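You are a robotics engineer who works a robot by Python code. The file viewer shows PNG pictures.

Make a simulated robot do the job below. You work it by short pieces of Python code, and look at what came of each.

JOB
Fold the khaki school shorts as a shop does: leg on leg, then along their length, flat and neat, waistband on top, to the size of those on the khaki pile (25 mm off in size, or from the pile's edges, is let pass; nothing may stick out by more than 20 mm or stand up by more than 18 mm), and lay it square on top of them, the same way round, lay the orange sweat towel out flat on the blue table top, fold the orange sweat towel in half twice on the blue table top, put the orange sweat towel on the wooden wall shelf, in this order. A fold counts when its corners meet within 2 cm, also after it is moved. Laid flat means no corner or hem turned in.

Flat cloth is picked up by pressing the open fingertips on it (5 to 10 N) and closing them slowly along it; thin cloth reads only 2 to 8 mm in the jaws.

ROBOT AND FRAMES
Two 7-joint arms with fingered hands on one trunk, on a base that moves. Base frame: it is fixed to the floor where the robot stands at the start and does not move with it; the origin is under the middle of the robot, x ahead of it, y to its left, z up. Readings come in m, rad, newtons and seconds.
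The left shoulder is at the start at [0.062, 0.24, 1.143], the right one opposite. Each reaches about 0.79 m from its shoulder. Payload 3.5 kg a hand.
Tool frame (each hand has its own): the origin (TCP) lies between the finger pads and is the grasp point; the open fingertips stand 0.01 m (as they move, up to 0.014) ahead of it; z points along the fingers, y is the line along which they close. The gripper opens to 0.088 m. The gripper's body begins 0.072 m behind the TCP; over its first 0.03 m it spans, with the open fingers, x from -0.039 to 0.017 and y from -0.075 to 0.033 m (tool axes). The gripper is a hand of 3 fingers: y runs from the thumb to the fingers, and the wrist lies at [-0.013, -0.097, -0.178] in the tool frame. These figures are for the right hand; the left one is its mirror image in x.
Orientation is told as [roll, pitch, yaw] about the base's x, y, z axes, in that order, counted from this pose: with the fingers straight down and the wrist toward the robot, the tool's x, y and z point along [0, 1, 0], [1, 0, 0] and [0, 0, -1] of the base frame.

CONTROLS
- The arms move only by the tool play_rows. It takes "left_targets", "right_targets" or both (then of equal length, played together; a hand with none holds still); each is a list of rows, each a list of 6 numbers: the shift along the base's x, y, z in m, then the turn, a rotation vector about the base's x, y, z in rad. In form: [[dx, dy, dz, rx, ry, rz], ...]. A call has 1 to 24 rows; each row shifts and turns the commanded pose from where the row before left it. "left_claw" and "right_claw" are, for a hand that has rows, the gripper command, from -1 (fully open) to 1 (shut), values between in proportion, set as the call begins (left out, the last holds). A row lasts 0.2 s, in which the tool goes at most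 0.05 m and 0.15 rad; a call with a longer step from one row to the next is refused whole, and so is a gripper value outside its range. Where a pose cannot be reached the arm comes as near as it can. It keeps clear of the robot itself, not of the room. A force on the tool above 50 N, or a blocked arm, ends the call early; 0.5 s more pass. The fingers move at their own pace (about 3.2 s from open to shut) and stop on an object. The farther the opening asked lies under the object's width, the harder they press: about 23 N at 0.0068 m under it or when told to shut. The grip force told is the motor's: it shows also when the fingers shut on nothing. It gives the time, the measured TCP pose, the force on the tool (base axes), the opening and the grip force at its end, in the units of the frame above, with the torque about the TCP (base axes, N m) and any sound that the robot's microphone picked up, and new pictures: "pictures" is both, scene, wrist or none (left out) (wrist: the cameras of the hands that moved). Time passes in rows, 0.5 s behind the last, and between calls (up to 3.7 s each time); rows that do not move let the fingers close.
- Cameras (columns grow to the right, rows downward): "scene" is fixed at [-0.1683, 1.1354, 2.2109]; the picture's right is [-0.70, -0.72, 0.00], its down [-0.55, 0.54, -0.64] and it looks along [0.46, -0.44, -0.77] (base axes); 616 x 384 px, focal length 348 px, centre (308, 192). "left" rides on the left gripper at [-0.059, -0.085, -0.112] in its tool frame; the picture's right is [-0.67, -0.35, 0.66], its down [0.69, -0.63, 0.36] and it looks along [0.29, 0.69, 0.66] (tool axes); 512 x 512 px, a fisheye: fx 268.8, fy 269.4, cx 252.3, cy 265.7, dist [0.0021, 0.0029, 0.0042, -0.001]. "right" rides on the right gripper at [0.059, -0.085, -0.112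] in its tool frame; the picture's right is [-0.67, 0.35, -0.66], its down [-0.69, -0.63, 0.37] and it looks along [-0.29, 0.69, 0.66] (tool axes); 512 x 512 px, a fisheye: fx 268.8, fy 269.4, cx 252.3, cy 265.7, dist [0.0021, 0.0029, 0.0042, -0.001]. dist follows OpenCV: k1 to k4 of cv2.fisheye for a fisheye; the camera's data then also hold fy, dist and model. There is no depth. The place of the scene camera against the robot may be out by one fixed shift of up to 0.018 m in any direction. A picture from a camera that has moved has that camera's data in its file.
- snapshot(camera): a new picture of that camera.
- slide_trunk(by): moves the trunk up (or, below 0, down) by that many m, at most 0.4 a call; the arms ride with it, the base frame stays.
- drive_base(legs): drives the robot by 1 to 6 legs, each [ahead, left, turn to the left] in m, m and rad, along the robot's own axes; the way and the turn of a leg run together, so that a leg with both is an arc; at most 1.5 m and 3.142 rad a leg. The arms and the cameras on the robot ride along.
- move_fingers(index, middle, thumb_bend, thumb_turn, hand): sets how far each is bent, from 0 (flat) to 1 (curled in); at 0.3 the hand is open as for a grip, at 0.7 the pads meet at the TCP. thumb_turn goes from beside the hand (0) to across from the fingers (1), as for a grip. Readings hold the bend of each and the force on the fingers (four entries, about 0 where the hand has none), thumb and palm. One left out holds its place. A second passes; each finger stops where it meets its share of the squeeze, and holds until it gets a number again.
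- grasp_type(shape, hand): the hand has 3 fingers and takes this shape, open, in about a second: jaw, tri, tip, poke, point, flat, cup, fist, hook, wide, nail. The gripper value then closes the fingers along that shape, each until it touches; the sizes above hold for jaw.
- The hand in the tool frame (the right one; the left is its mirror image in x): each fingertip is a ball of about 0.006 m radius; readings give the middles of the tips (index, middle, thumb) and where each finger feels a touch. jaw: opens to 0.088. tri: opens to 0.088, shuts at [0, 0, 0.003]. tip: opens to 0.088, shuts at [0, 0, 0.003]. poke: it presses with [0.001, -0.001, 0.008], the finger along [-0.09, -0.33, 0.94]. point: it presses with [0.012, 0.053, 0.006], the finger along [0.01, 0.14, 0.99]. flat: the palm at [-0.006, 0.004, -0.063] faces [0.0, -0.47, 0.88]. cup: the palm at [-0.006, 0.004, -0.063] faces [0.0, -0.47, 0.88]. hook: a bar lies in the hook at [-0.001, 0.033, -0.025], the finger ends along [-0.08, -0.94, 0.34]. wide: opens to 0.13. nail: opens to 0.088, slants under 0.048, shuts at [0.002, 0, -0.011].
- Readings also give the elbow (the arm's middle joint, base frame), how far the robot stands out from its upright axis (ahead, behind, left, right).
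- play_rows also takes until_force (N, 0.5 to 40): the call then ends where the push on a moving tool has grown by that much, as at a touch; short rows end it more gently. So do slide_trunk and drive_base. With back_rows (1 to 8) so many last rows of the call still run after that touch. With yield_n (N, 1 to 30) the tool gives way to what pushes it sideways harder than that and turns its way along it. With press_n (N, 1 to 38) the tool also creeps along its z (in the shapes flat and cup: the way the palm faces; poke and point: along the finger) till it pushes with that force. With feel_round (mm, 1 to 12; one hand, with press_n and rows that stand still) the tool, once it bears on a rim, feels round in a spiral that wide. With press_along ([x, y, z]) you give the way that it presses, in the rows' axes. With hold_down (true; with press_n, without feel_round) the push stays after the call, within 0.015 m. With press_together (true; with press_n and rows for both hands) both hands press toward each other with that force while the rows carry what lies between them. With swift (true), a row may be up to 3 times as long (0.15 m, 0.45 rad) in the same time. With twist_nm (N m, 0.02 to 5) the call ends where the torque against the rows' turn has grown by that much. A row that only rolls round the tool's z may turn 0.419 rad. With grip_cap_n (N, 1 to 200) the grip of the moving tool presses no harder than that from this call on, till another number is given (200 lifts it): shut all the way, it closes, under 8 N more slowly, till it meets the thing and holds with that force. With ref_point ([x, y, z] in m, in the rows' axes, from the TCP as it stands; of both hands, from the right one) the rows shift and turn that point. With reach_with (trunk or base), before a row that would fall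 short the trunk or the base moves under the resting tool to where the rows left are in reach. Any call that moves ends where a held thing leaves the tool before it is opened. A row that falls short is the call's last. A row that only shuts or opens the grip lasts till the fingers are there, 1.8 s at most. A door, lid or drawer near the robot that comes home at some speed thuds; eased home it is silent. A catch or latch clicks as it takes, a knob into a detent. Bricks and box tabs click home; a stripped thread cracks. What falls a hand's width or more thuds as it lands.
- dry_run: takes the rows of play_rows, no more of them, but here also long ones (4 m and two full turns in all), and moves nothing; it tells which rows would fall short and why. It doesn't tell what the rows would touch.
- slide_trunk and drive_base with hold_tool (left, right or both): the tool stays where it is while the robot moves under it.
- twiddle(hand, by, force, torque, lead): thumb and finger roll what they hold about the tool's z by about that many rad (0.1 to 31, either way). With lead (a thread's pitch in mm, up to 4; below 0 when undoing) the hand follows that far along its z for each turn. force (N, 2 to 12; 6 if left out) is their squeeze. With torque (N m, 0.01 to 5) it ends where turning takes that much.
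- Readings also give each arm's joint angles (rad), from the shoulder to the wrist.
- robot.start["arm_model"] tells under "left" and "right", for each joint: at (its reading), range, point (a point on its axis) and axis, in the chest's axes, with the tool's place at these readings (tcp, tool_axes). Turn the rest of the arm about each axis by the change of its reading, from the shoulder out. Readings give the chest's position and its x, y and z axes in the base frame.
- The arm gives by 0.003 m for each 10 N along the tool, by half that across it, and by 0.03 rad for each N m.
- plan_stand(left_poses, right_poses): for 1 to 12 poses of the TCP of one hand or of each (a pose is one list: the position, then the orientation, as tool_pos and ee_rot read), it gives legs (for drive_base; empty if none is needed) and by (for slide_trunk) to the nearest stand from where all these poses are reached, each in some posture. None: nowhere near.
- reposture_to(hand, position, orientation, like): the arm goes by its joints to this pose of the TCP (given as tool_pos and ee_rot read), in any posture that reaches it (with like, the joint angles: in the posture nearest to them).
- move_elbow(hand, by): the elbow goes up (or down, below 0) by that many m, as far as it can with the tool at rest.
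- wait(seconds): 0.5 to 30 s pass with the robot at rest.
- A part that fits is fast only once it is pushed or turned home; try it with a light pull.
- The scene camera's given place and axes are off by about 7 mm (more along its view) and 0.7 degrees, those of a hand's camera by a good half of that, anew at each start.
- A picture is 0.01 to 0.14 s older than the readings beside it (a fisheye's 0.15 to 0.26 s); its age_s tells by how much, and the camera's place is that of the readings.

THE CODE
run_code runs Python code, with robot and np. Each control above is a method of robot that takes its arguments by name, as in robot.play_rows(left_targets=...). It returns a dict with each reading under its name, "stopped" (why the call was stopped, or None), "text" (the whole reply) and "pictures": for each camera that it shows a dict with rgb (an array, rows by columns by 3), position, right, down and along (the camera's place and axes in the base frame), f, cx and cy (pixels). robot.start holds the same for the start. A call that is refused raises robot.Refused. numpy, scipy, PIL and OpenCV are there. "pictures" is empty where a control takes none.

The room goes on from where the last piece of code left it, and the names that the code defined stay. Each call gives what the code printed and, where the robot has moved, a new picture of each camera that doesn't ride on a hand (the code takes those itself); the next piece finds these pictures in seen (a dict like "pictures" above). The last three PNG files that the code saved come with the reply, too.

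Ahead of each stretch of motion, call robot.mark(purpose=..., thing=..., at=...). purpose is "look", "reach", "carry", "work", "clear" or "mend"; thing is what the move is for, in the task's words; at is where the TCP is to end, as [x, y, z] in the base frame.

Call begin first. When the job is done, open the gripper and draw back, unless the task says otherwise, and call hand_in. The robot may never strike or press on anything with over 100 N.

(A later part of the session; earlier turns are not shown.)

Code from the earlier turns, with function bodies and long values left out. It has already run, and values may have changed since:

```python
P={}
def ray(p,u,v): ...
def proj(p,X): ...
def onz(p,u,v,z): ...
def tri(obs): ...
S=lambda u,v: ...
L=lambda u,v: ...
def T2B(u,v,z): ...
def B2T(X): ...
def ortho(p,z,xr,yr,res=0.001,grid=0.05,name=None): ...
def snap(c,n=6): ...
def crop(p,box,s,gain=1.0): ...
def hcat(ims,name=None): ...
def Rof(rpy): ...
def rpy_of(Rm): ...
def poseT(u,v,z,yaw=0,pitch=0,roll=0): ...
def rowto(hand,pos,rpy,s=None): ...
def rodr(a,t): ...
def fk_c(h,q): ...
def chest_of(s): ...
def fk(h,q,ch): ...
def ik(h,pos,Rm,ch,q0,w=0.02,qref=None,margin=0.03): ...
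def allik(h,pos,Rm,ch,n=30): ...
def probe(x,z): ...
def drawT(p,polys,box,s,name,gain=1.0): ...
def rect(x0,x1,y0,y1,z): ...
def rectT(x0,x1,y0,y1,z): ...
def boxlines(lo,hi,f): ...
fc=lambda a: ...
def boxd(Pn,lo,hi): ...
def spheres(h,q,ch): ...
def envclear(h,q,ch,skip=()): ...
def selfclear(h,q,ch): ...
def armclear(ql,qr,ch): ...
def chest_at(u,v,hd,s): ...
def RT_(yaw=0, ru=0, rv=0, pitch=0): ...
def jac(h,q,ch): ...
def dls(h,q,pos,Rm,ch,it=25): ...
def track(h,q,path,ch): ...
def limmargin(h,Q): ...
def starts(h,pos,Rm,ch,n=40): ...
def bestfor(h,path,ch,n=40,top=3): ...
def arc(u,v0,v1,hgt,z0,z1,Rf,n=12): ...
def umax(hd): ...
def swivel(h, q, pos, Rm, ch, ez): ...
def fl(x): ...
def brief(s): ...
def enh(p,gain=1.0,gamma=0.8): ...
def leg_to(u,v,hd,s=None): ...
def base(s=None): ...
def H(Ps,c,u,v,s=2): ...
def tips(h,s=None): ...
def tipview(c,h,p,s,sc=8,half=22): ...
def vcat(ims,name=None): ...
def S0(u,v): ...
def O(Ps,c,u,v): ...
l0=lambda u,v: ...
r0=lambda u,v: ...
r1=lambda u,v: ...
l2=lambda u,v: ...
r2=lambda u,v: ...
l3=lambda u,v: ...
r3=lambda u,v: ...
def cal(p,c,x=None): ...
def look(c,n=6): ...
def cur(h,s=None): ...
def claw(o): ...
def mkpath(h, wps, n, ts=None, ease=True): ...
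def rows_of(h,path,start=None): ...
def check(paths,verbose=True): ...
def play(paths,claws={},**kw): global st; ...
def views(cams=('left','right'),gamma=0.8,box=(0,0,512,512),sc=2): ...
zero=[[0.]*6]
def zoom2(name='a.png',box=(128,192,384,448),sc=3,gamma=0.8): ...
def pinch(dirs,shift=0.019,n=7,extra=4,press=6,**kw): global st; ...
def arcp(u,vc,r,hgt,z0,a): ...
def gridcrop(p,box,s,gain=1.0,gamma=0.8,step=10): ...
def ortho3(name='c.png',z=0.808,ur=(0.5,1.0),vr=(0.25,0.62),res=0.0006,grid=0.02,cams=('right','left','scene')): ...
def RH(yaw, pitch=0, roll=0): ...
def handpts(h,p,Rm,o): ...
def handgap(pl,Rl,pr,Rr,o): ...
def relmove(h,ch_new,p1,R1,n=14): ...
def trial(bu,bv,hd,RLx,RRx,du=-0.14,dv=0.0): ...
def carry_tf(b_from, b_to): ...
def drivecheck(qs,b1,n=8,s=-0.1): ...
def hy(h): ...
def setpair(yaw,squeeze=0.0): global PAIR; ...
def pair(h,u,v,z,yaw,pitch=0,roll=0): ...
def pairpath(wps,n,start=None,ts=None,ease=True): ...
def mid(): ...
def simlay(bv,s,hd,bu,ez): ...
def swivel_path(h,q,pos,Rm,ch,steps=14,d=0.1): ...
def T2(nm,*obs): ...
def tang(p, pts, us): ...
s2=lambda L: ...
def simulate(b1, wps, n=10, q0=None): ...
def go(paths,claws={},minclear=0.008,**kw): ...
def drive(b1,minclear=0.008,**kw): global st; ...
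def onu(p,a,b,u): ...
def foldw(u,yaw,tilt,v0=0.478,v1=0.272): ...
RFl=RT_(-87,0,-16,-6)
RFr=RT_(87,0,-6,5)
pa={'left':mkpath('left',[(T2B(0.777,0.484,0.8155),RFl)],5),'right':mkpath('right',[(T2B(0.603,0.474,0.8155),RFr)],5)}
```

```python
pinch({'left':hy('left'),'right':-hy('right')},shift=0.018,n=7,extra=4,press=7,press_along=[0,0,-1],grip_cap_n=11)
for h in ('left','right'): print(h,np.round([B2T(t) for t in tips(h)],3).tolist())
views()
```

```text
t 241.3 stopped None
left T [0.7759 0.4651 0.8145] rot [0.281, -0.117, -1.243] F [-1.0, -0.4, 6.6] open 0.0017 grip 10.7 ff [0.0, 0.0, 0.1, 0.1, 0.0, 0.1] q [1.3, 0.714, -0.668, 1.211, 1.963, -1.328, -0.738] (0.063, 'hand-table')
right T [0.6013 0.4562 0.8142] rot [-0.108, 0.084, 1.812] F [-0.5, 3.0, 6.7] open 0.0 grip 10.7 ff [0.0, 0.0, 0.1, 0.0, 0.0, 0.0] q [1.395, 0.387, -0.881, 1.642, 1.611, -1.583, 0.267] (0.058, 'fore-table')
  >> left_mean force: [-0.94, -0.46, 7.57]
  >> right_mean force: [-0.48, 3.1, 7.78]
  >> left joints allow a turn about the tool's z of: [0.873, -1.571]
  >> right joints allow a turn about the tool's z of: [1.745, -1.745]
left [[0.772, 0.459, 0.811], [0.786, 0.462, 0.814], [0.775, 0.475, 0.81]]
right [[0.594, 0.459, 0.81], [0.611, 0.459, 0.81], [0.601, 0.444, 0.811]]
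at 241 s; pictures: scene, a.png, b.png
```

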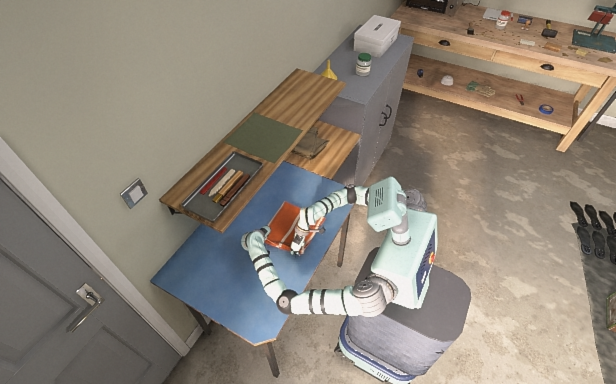

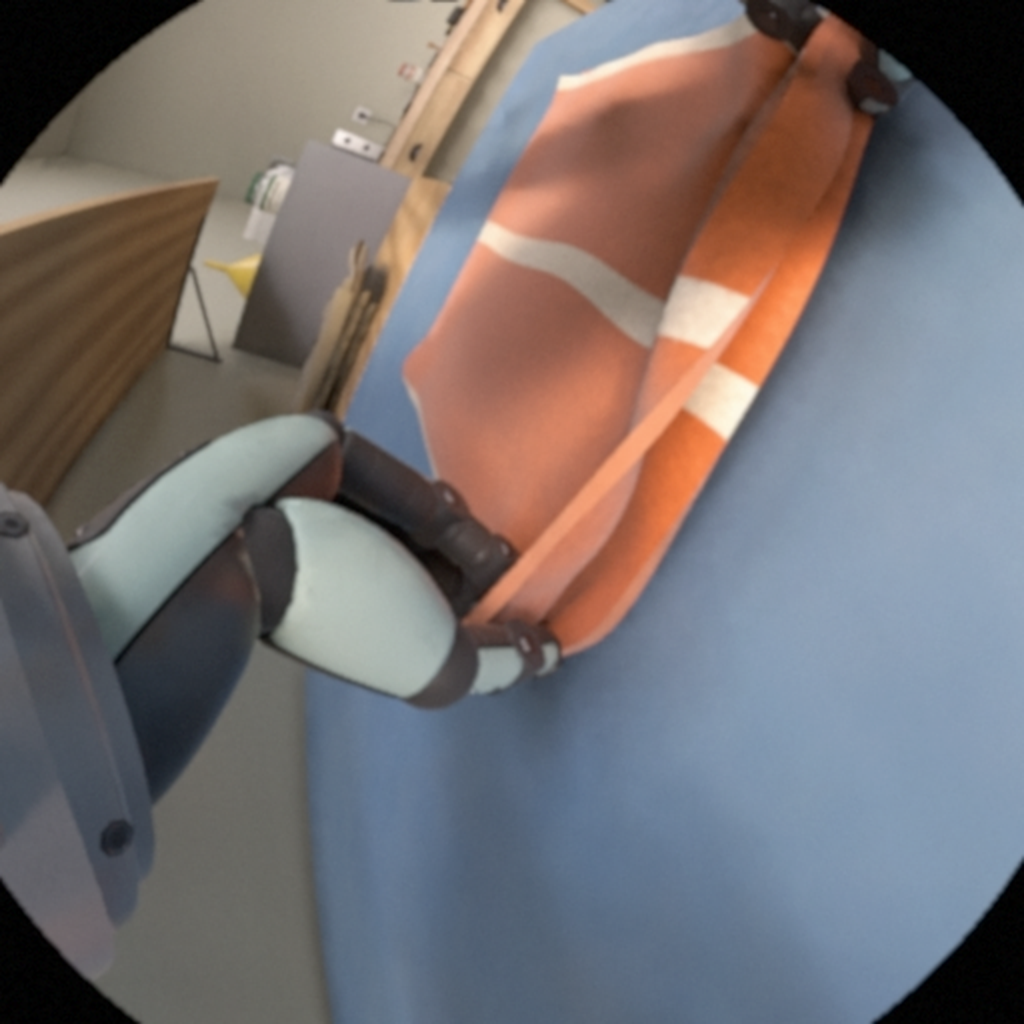

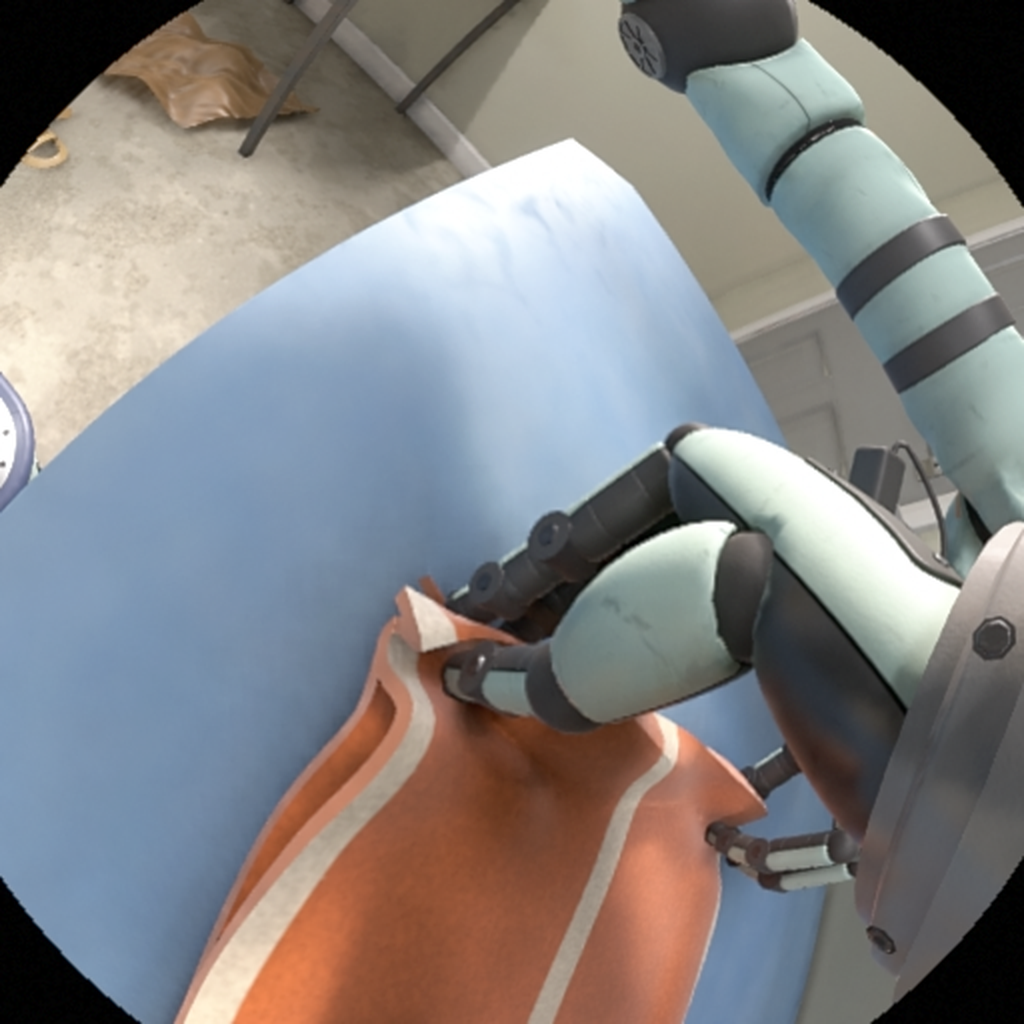

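```python
PM={c:look(c,12) for c in('left','right')}
gridcrop(PM['right'],(165,270,275,375),10,gain=1.1).save('a.png')
hcat([gridcrop(PM['left'],(360,0,480,120),8,gain=1.1),gridcrop(PM['left'],(215,240,335,360),8,gain=1.1)],'b.png')
```

```text
at 241 s; pictures: a.png, b.png
```

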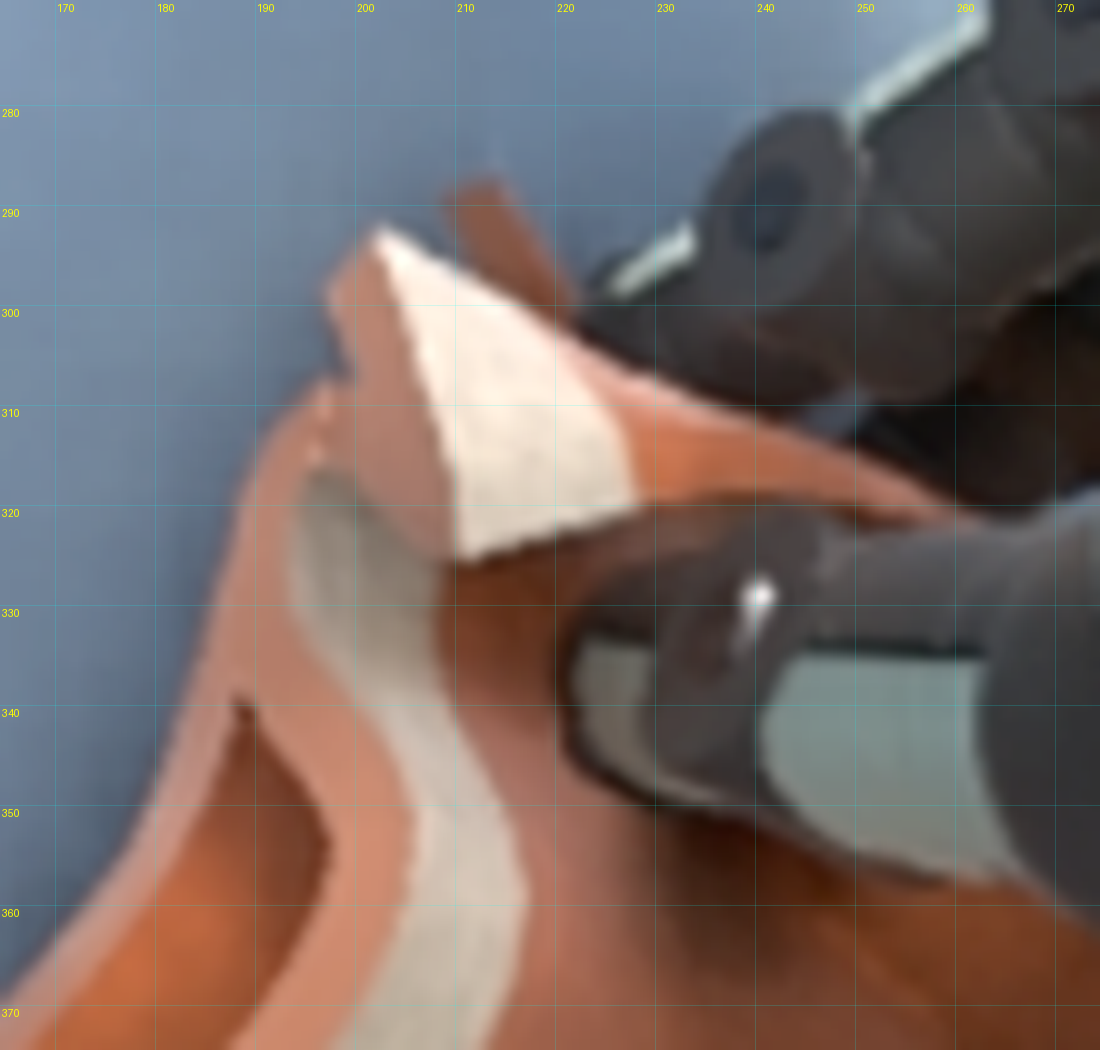

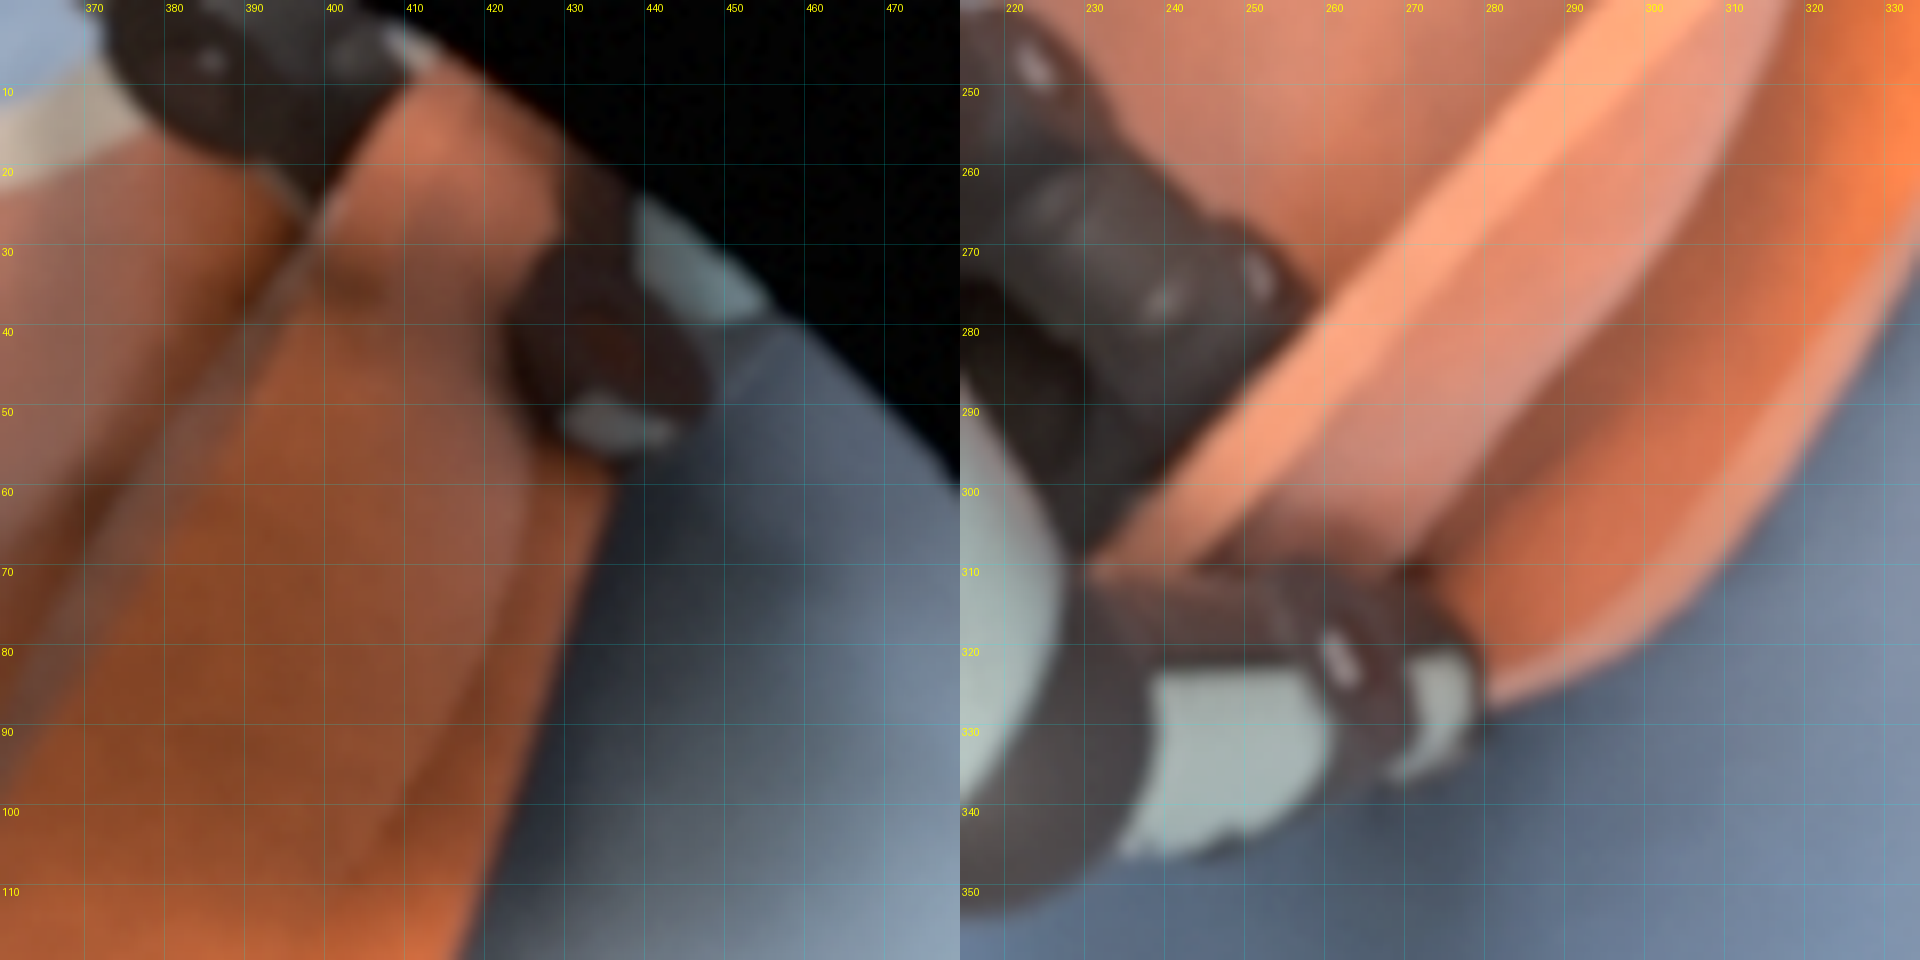

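```python
robot.mark(purpose='work',thing='orange sweat towel',at=fl(T2B(0.602,0.268,0.84)))
pa={'left':mkpath('left',[(T2B(0.776,0.44,0.85),RFl)],4),'right':mkpath('right',[(T2B(0.6015,0.431,0.85),RFr)],4)}
go(pa); views()
```

```text
left ikerr 0.0002 (0.044, 'wrist-shelf') (0.181, 'upper-trunk') lim 0.89 maxstep 0.013 0.001 qend [ 1.38  0.69 -0.69  1.21  1.97 -1.36 -0.65] elbow [0.495 0.701 0.955]
right ikerr 0.0004 (0.061, 'fore-table') (0.152, 'upper-trunk') lim 0.80 maxstep 0.013 0.001 qend [ 1.43  0.47 -0.84  1.7   1.72 -1.64  0.3 ] elbow [0.507 0.091 0.94 ]
arms (0.069, 'Lcam-Rfing')
dry: ['every row is in reach']
t 242.6 stopped None
left T [0.7771 0.4408 0.8473] rot [0.281, -0.112, -1.244] F [-1.0, -0.1, 0.1] open 0.0012 grip 11.4 ff [0.1, 0.0, 0.0, 0.1, 0.0, 0.1] q [1.379, 0.696, -0.689, 1.227, 1.958, -1.356, -0.641] (0.044, 'wrist-shelf')
right T [0.6017 0.43   0.8479] rot [-0.107, 0.082, 1.812] F [-0.2, 1.2, -0.8] open 0.0 grip 10.8 ff [0.0, 0.1, 0.0, 0.1, 0.1, 0.1] q [1.433, 0.482, -0.846, 1.726, 1.723, -1.635, 0.312] (0.08, 'upper-table')
  >> left joints allow a turn about the tool's z of: [0.873, -1.571]
  >> right joints allow a turn about the tool's z of: [2.094, -1.571]
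at 243 s; pictures: scene, a.png, b.png
```

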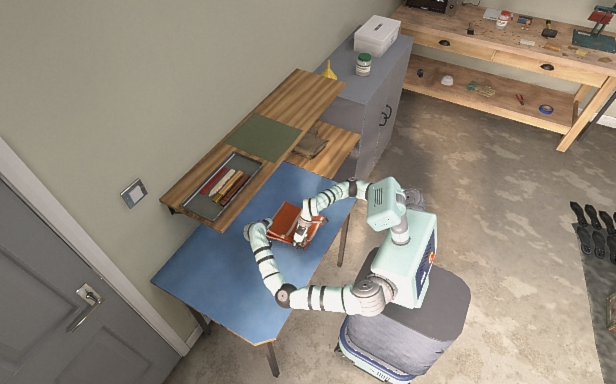

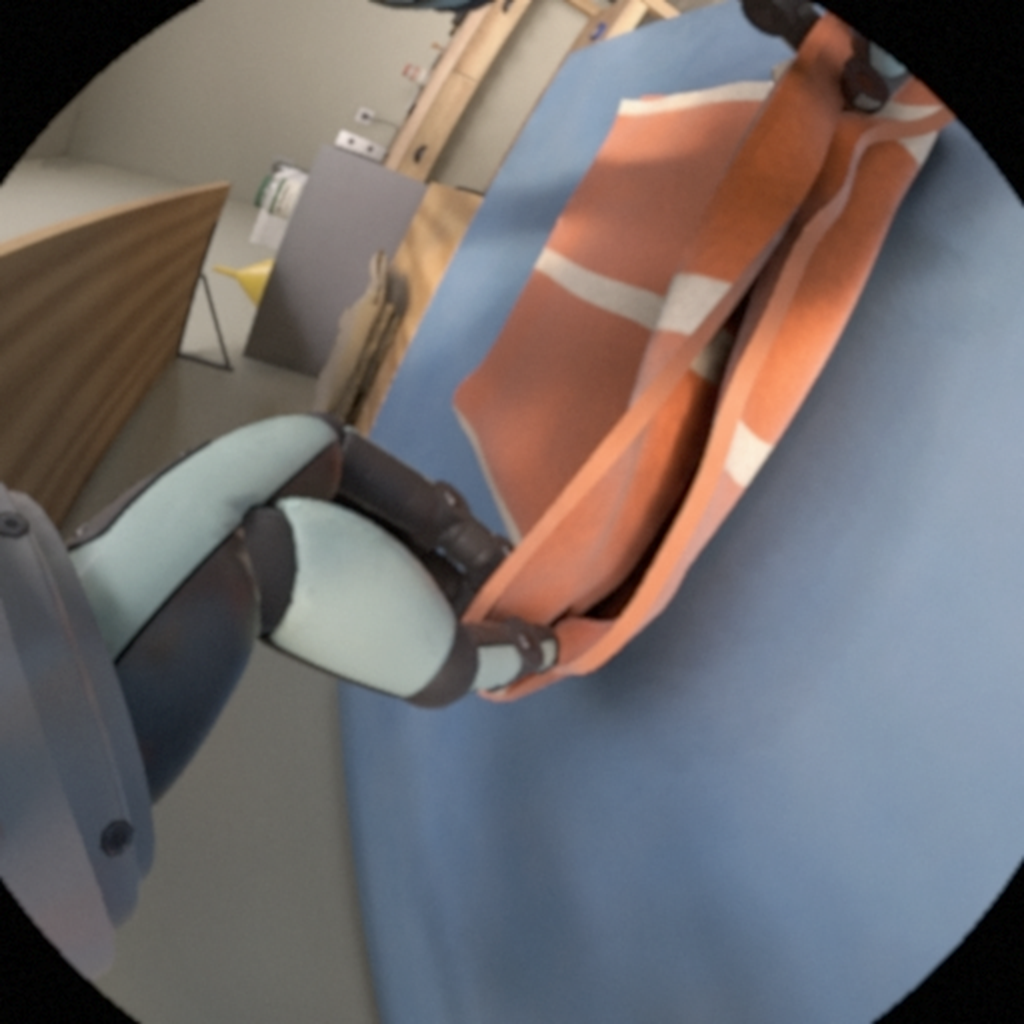

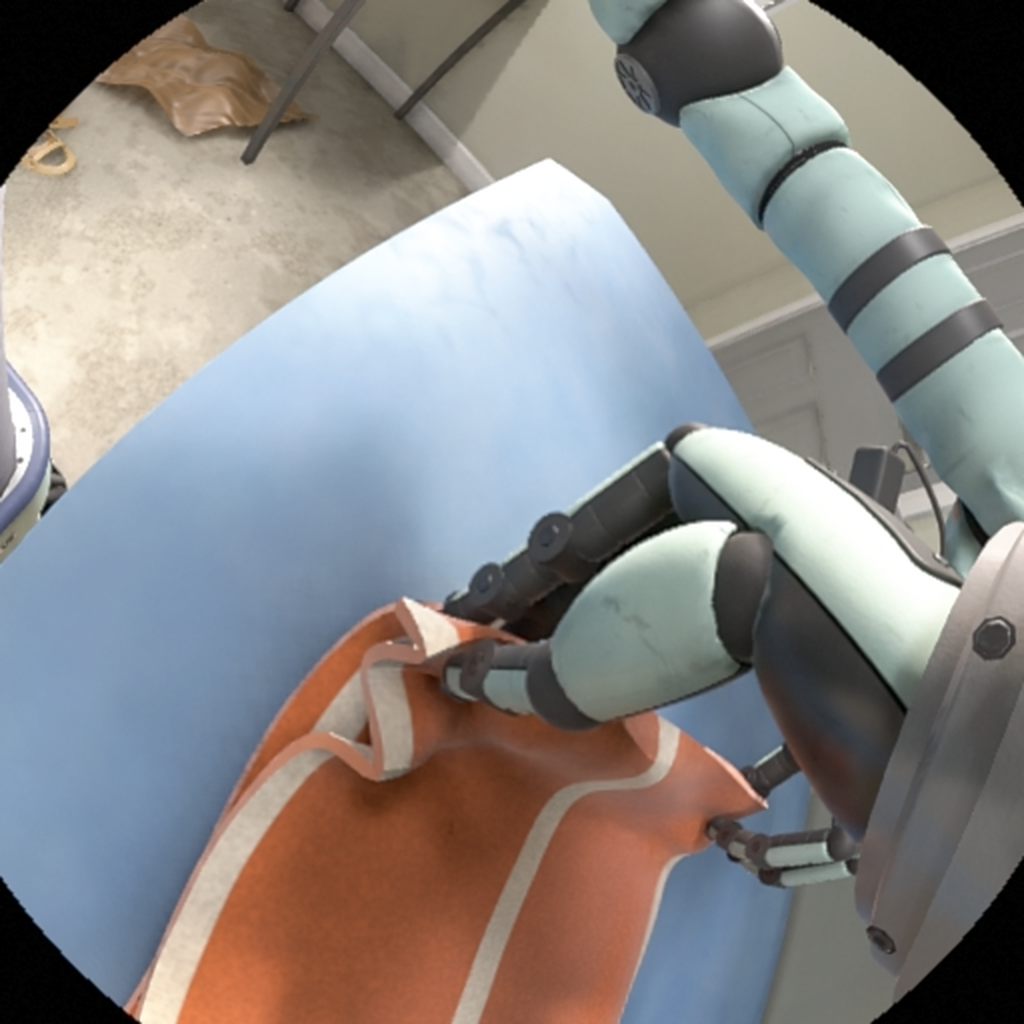

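```python
PM={c:look(c,12) for c in('left','right')}; PM['scene']=look('scene',16)
gridcrop(PM['right'],(110,280,290,420),8,gain=1.1).save('a.png')
gridcrop(PM['left'],(350,0,500,160),8,gain=1.1).save('b.png')
gridcrop(PM['scene'],(255,195,335,268),13,gain=1.0,gamma=1.0).save('c.png')
print(np.round(B2T(PM['left']['position']),3),np.round(B2T(PM['right']['position']),3))
for z in (0.805,0.815,0.825,0.835,0.845): print(z,np.round(B2T(onz(*H(PM,'left',950,112),z)),3),np.round(B2T(onz(*H(PM,'left',860,145),z)),3),np.round(B2T(onz(*H(PM,'right',398,603),z)),3))
```

```text
[0.69  0.533 0.926] [0.53  0.364 0.956]
0.805 [0.58  0.426 0.805] [0.6   0.4   0.805] [0.593 0.442 0.805]
0.815 [0.589 0.435 0.815] [0.608 0.411 0.815] [0.589 0.436 0.815]
0.825 [0.598 0.444 0.825] [0.615 0.422 0.825] [0.585 0.431 0.825]
0.835 [0.607 0.453 0.835] [0.623 0.433 0.835] [0.58  0.426 0.835]
0.845 [0.616 0.461 0.845] [0.63  0.444 0.845] [0.576 0.421 0.845]
at 243 s; pictures: a.png, b.png, c.png
```

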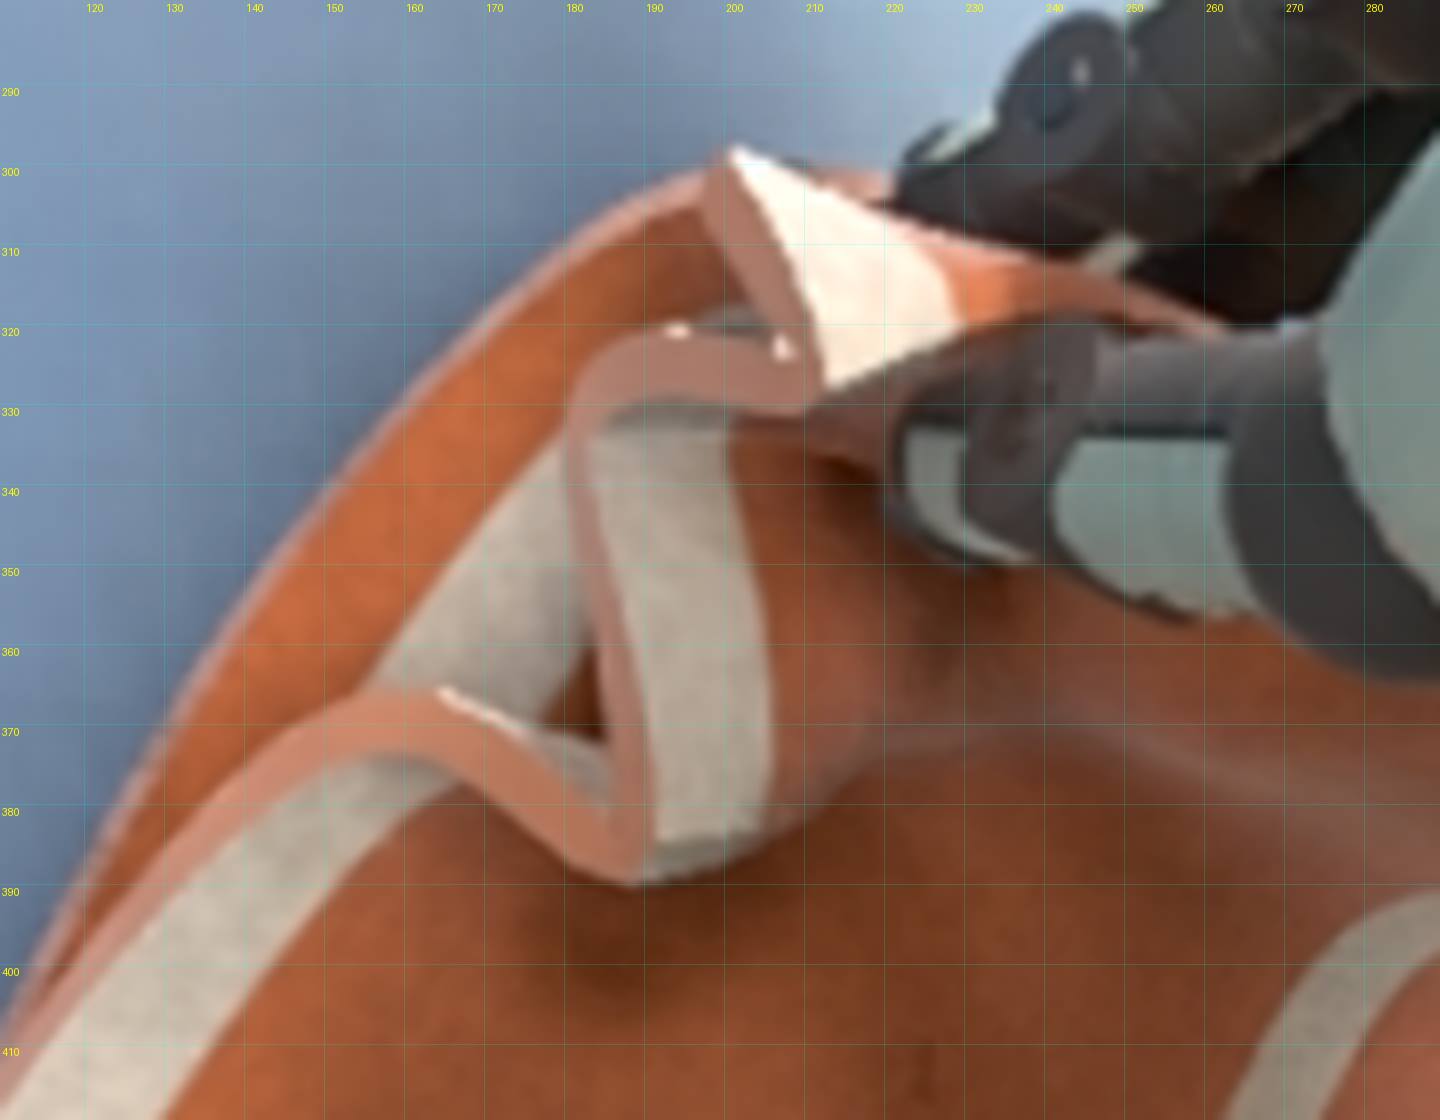

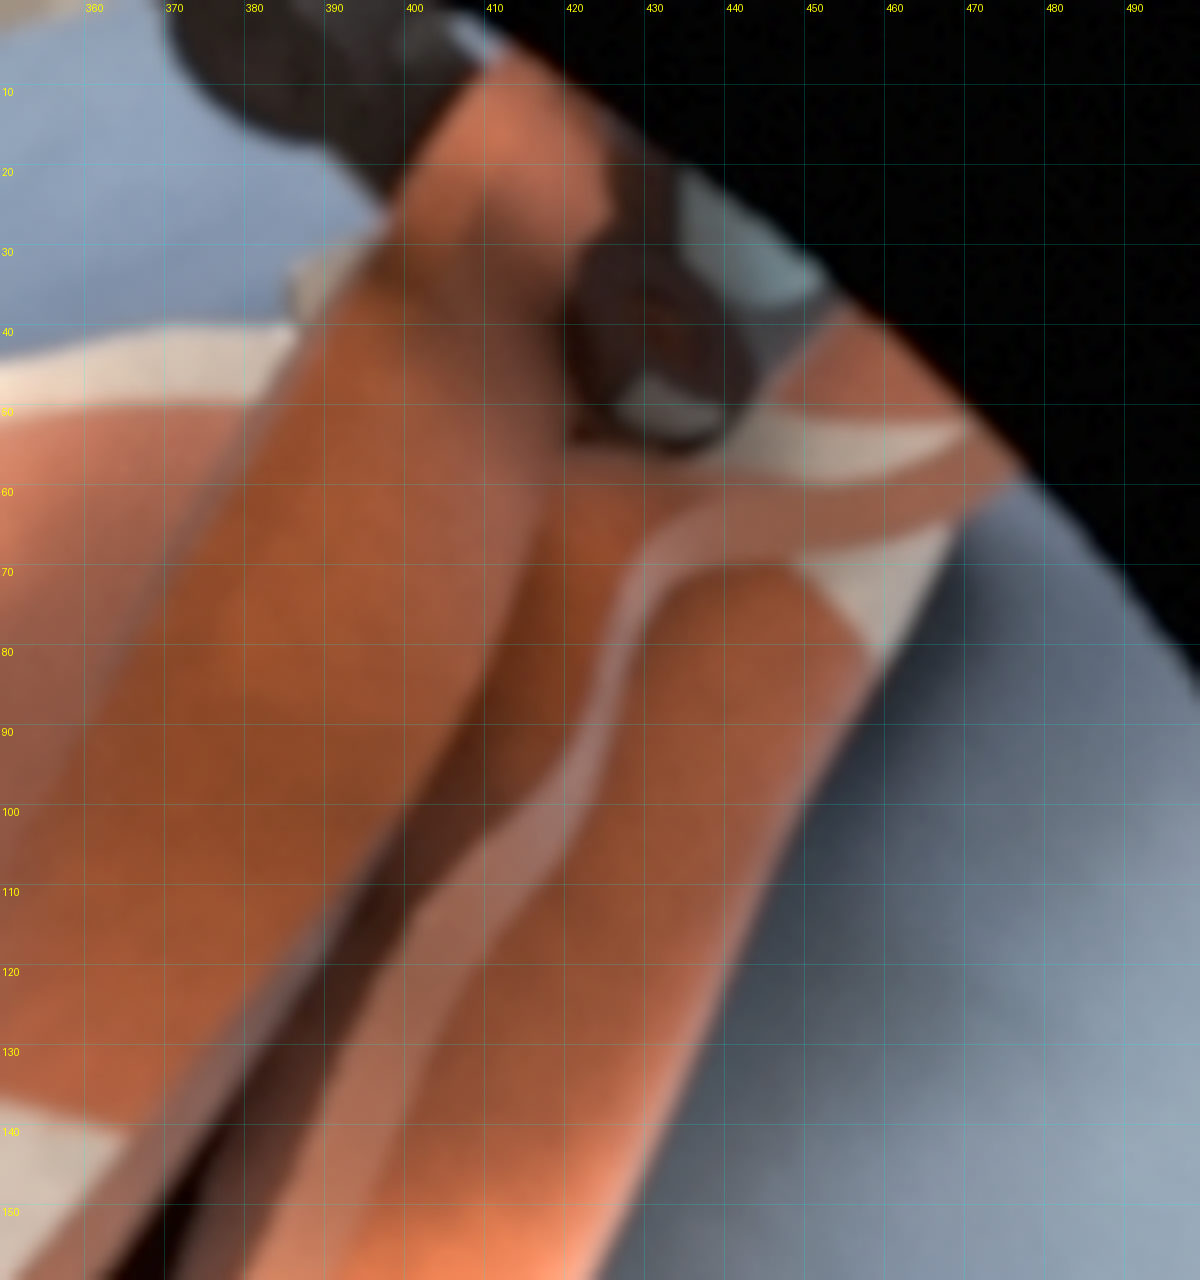

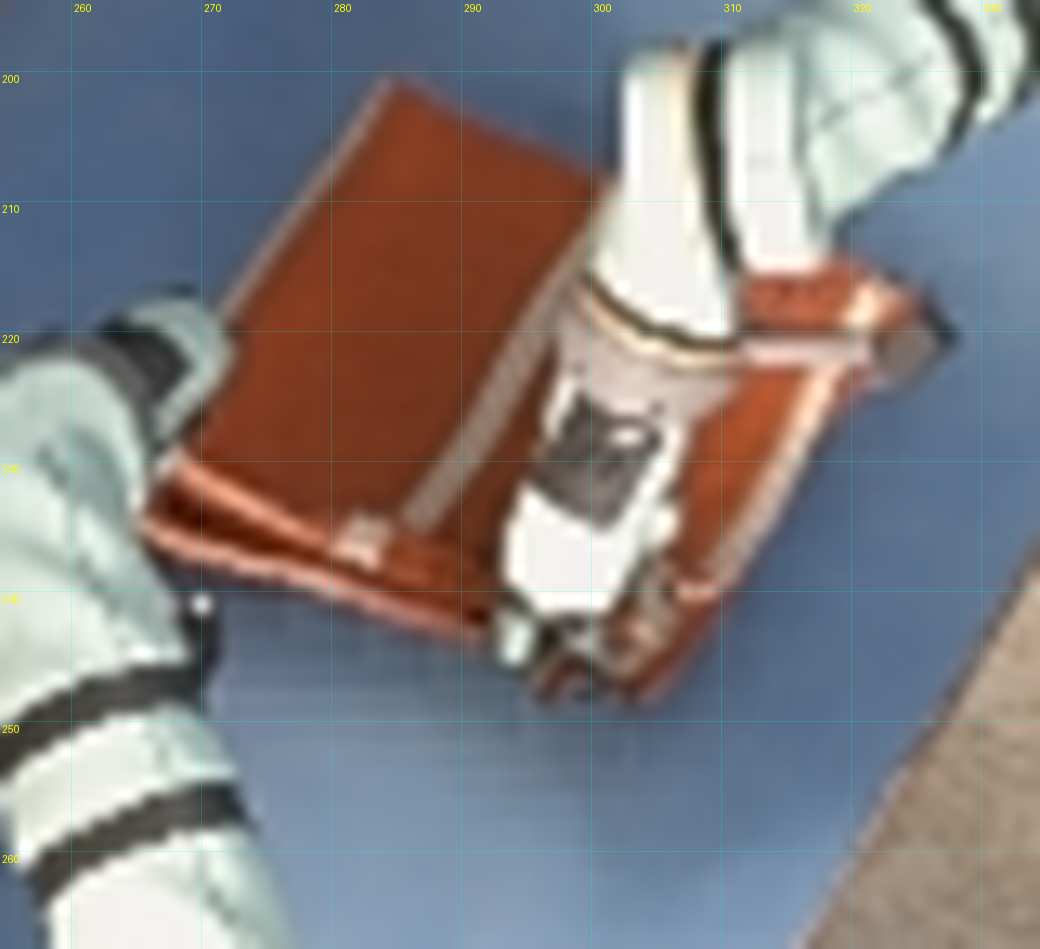

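```python
RFl2=RT_(-87,0,-20,-6)
pa={'left':mkpath('left',[(T2B(0.777,0.372,0.885),RFl2)],5),'right':mkpath('right',[(T2B(0.6015,0.364,0.885),RFr)],5)}
go(pa); views(); PN=dict(P); PN['scene']=look('scene',16)
gridcrop(PN['scene'],(255,190,335,263),13,gain=1.0,gamma=1.0).save('c.png')
```

```text
left ikerr 0.0002 (0.024, 'wrist-shelf') (0.168, 'upper-trunk') lim 0.92 maxstep 0.020 0.018 qend [ 1.48  0.6  -0.74  1.23  1.84 -1.29 -0.54] elbow [0.512 0.665 0.971]
right ikerr 0.0003 (0.082, 'upper-table') (0.163, 'upper-trunk') lim 0.66 maxstep 0.020 0.001 qend [ 1.42  0.68 -0.77  1.85  1.9  -1.69  0.3 ] elbow [0.501 0.032 0.961]
arms (0.064, 'Lcam-Rfing')
dry: ['every row is in reach']
t 244.6 stopped None
left T [0.7769 0.3714 0.8848] rot [0.349, -0.117, -1.251] F [-1.1, -0.7, 2.4] open 0.0012 grip 10.5 ff [0.2, 0.0, 0.0, 0.1, 0.0, 0.0] q [1.487, 0.599, -0.733, 1.241, 1.833, -1.299, -0.522] (0.023, 'wrist-shelf')
right T [0.6014 0.364  0.8844] rot [-0.107, 0.082, 1.812] F [0.3, 1.1, 0.7] open 0.0 grip 11.4 ff [0.1, 0.0, 0.0, 0.0, 0.0, 0.0] q [1.431, 0.688, -0.775, 1.861, 1.899, -1.681, 0.305] (0.103, 'upper-table')
  >> left joints allow a turn about the tool's z of: [0.873, -1.396]
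  >> right joints allow a turn about the tool's z of: [1.92, -1.222]
at 245 s; pictures: scene, a.png, b.png, c.png
```

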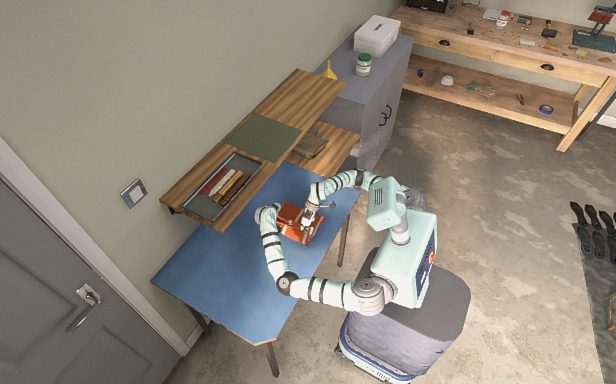

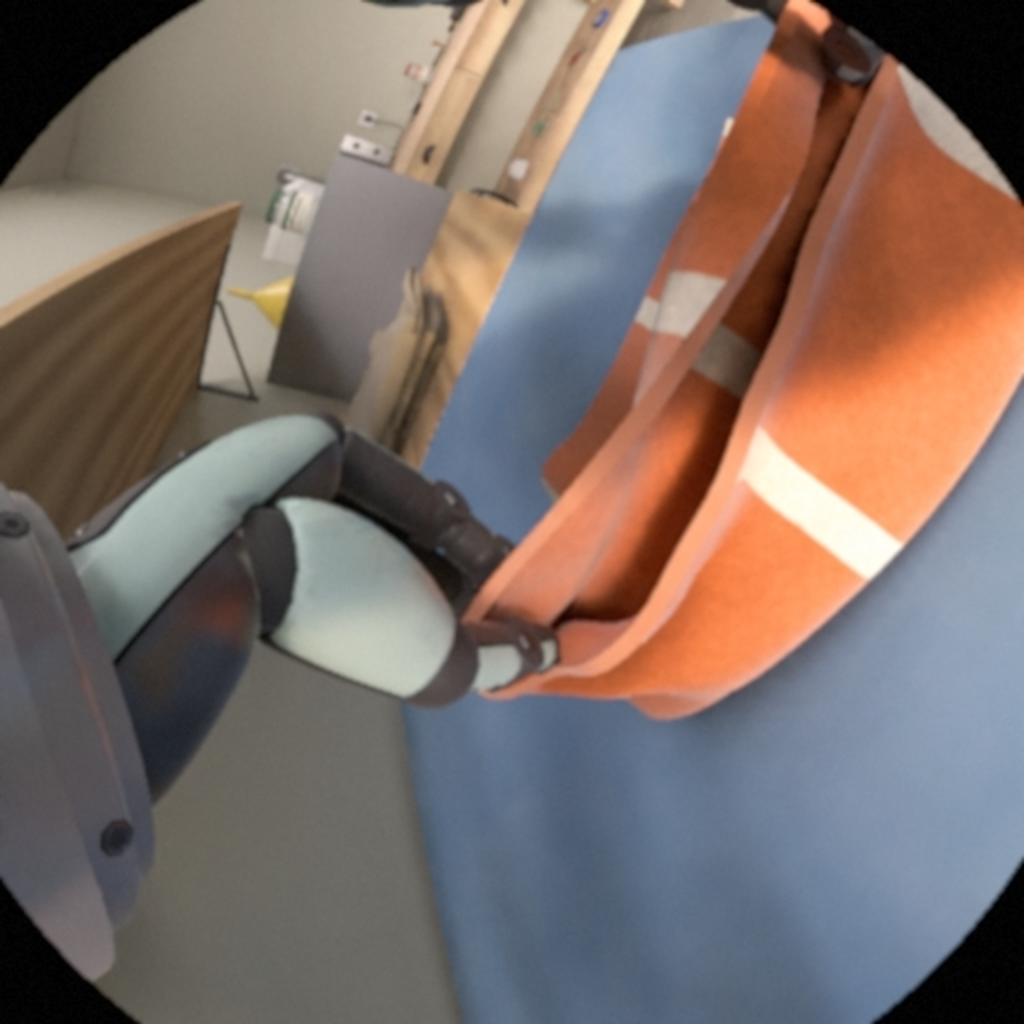

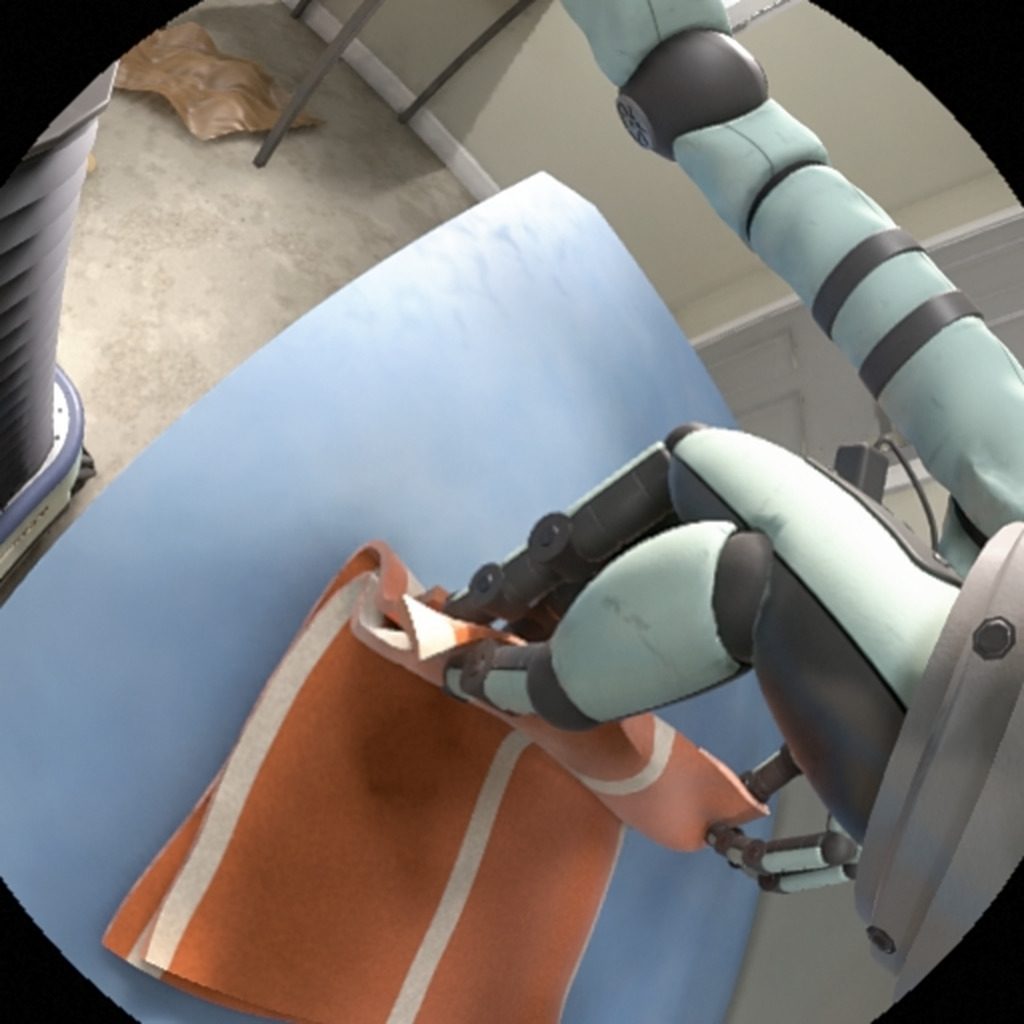

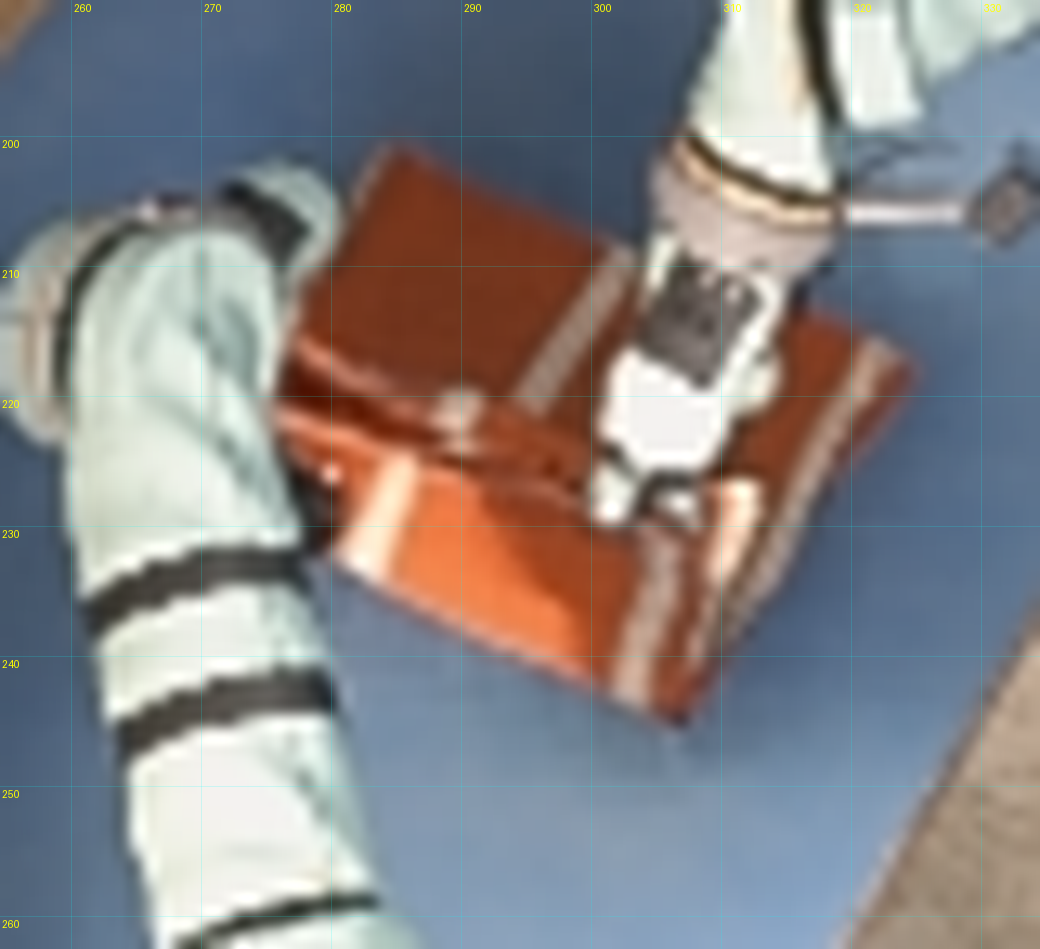

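```python
PN={c:look(c,16) for c in('left','right')}; PN['scene']=look('scene',24)
gridcrop(PN['right'],(150,255,400,440),7,gain=1.1).save('a.png')
gridcrop(PN['left'],(300,0,512,300),5,gain=1.1).save('b.png')
gridcrop(PN['left'],(215,260,380,375),8,gain=1.1).save('c.png')
print([np.round(B2T(PN[c]['position']),3).tolist() for c in('left','right')])
T2('outer stripe end',H(PN,'left',752,452),(PN['scene'],286,224.5))
T2('outer stripe silhouette',H(PN,'left',885,560),(PN['scene'],282.5,233))
T2('inner stripe edge',H(PN,'left',655,312),H(PN,'right',668,722))
T2('inner stripe edge2',H(PN,'left',712,308),H(PN,'right',668,722))
```

```text
[[0.685, 0.464, 0.957], [0.529, 0.297, 0.992]]
outer stripe end [0.707 0.374 0.853] [0.0007 0.0007]
outer stripe silhouette [0.706 0.412 0.833] [0.0005 0.0005]
inner stripe edge [0.685 0.379 0.897] [0.0049 0.0049]
inner stripe edge2 [0.683 0.382 0.893] [0.0005 0.0005]
at 245 s; pictures: a.png, b.png, c.png
```

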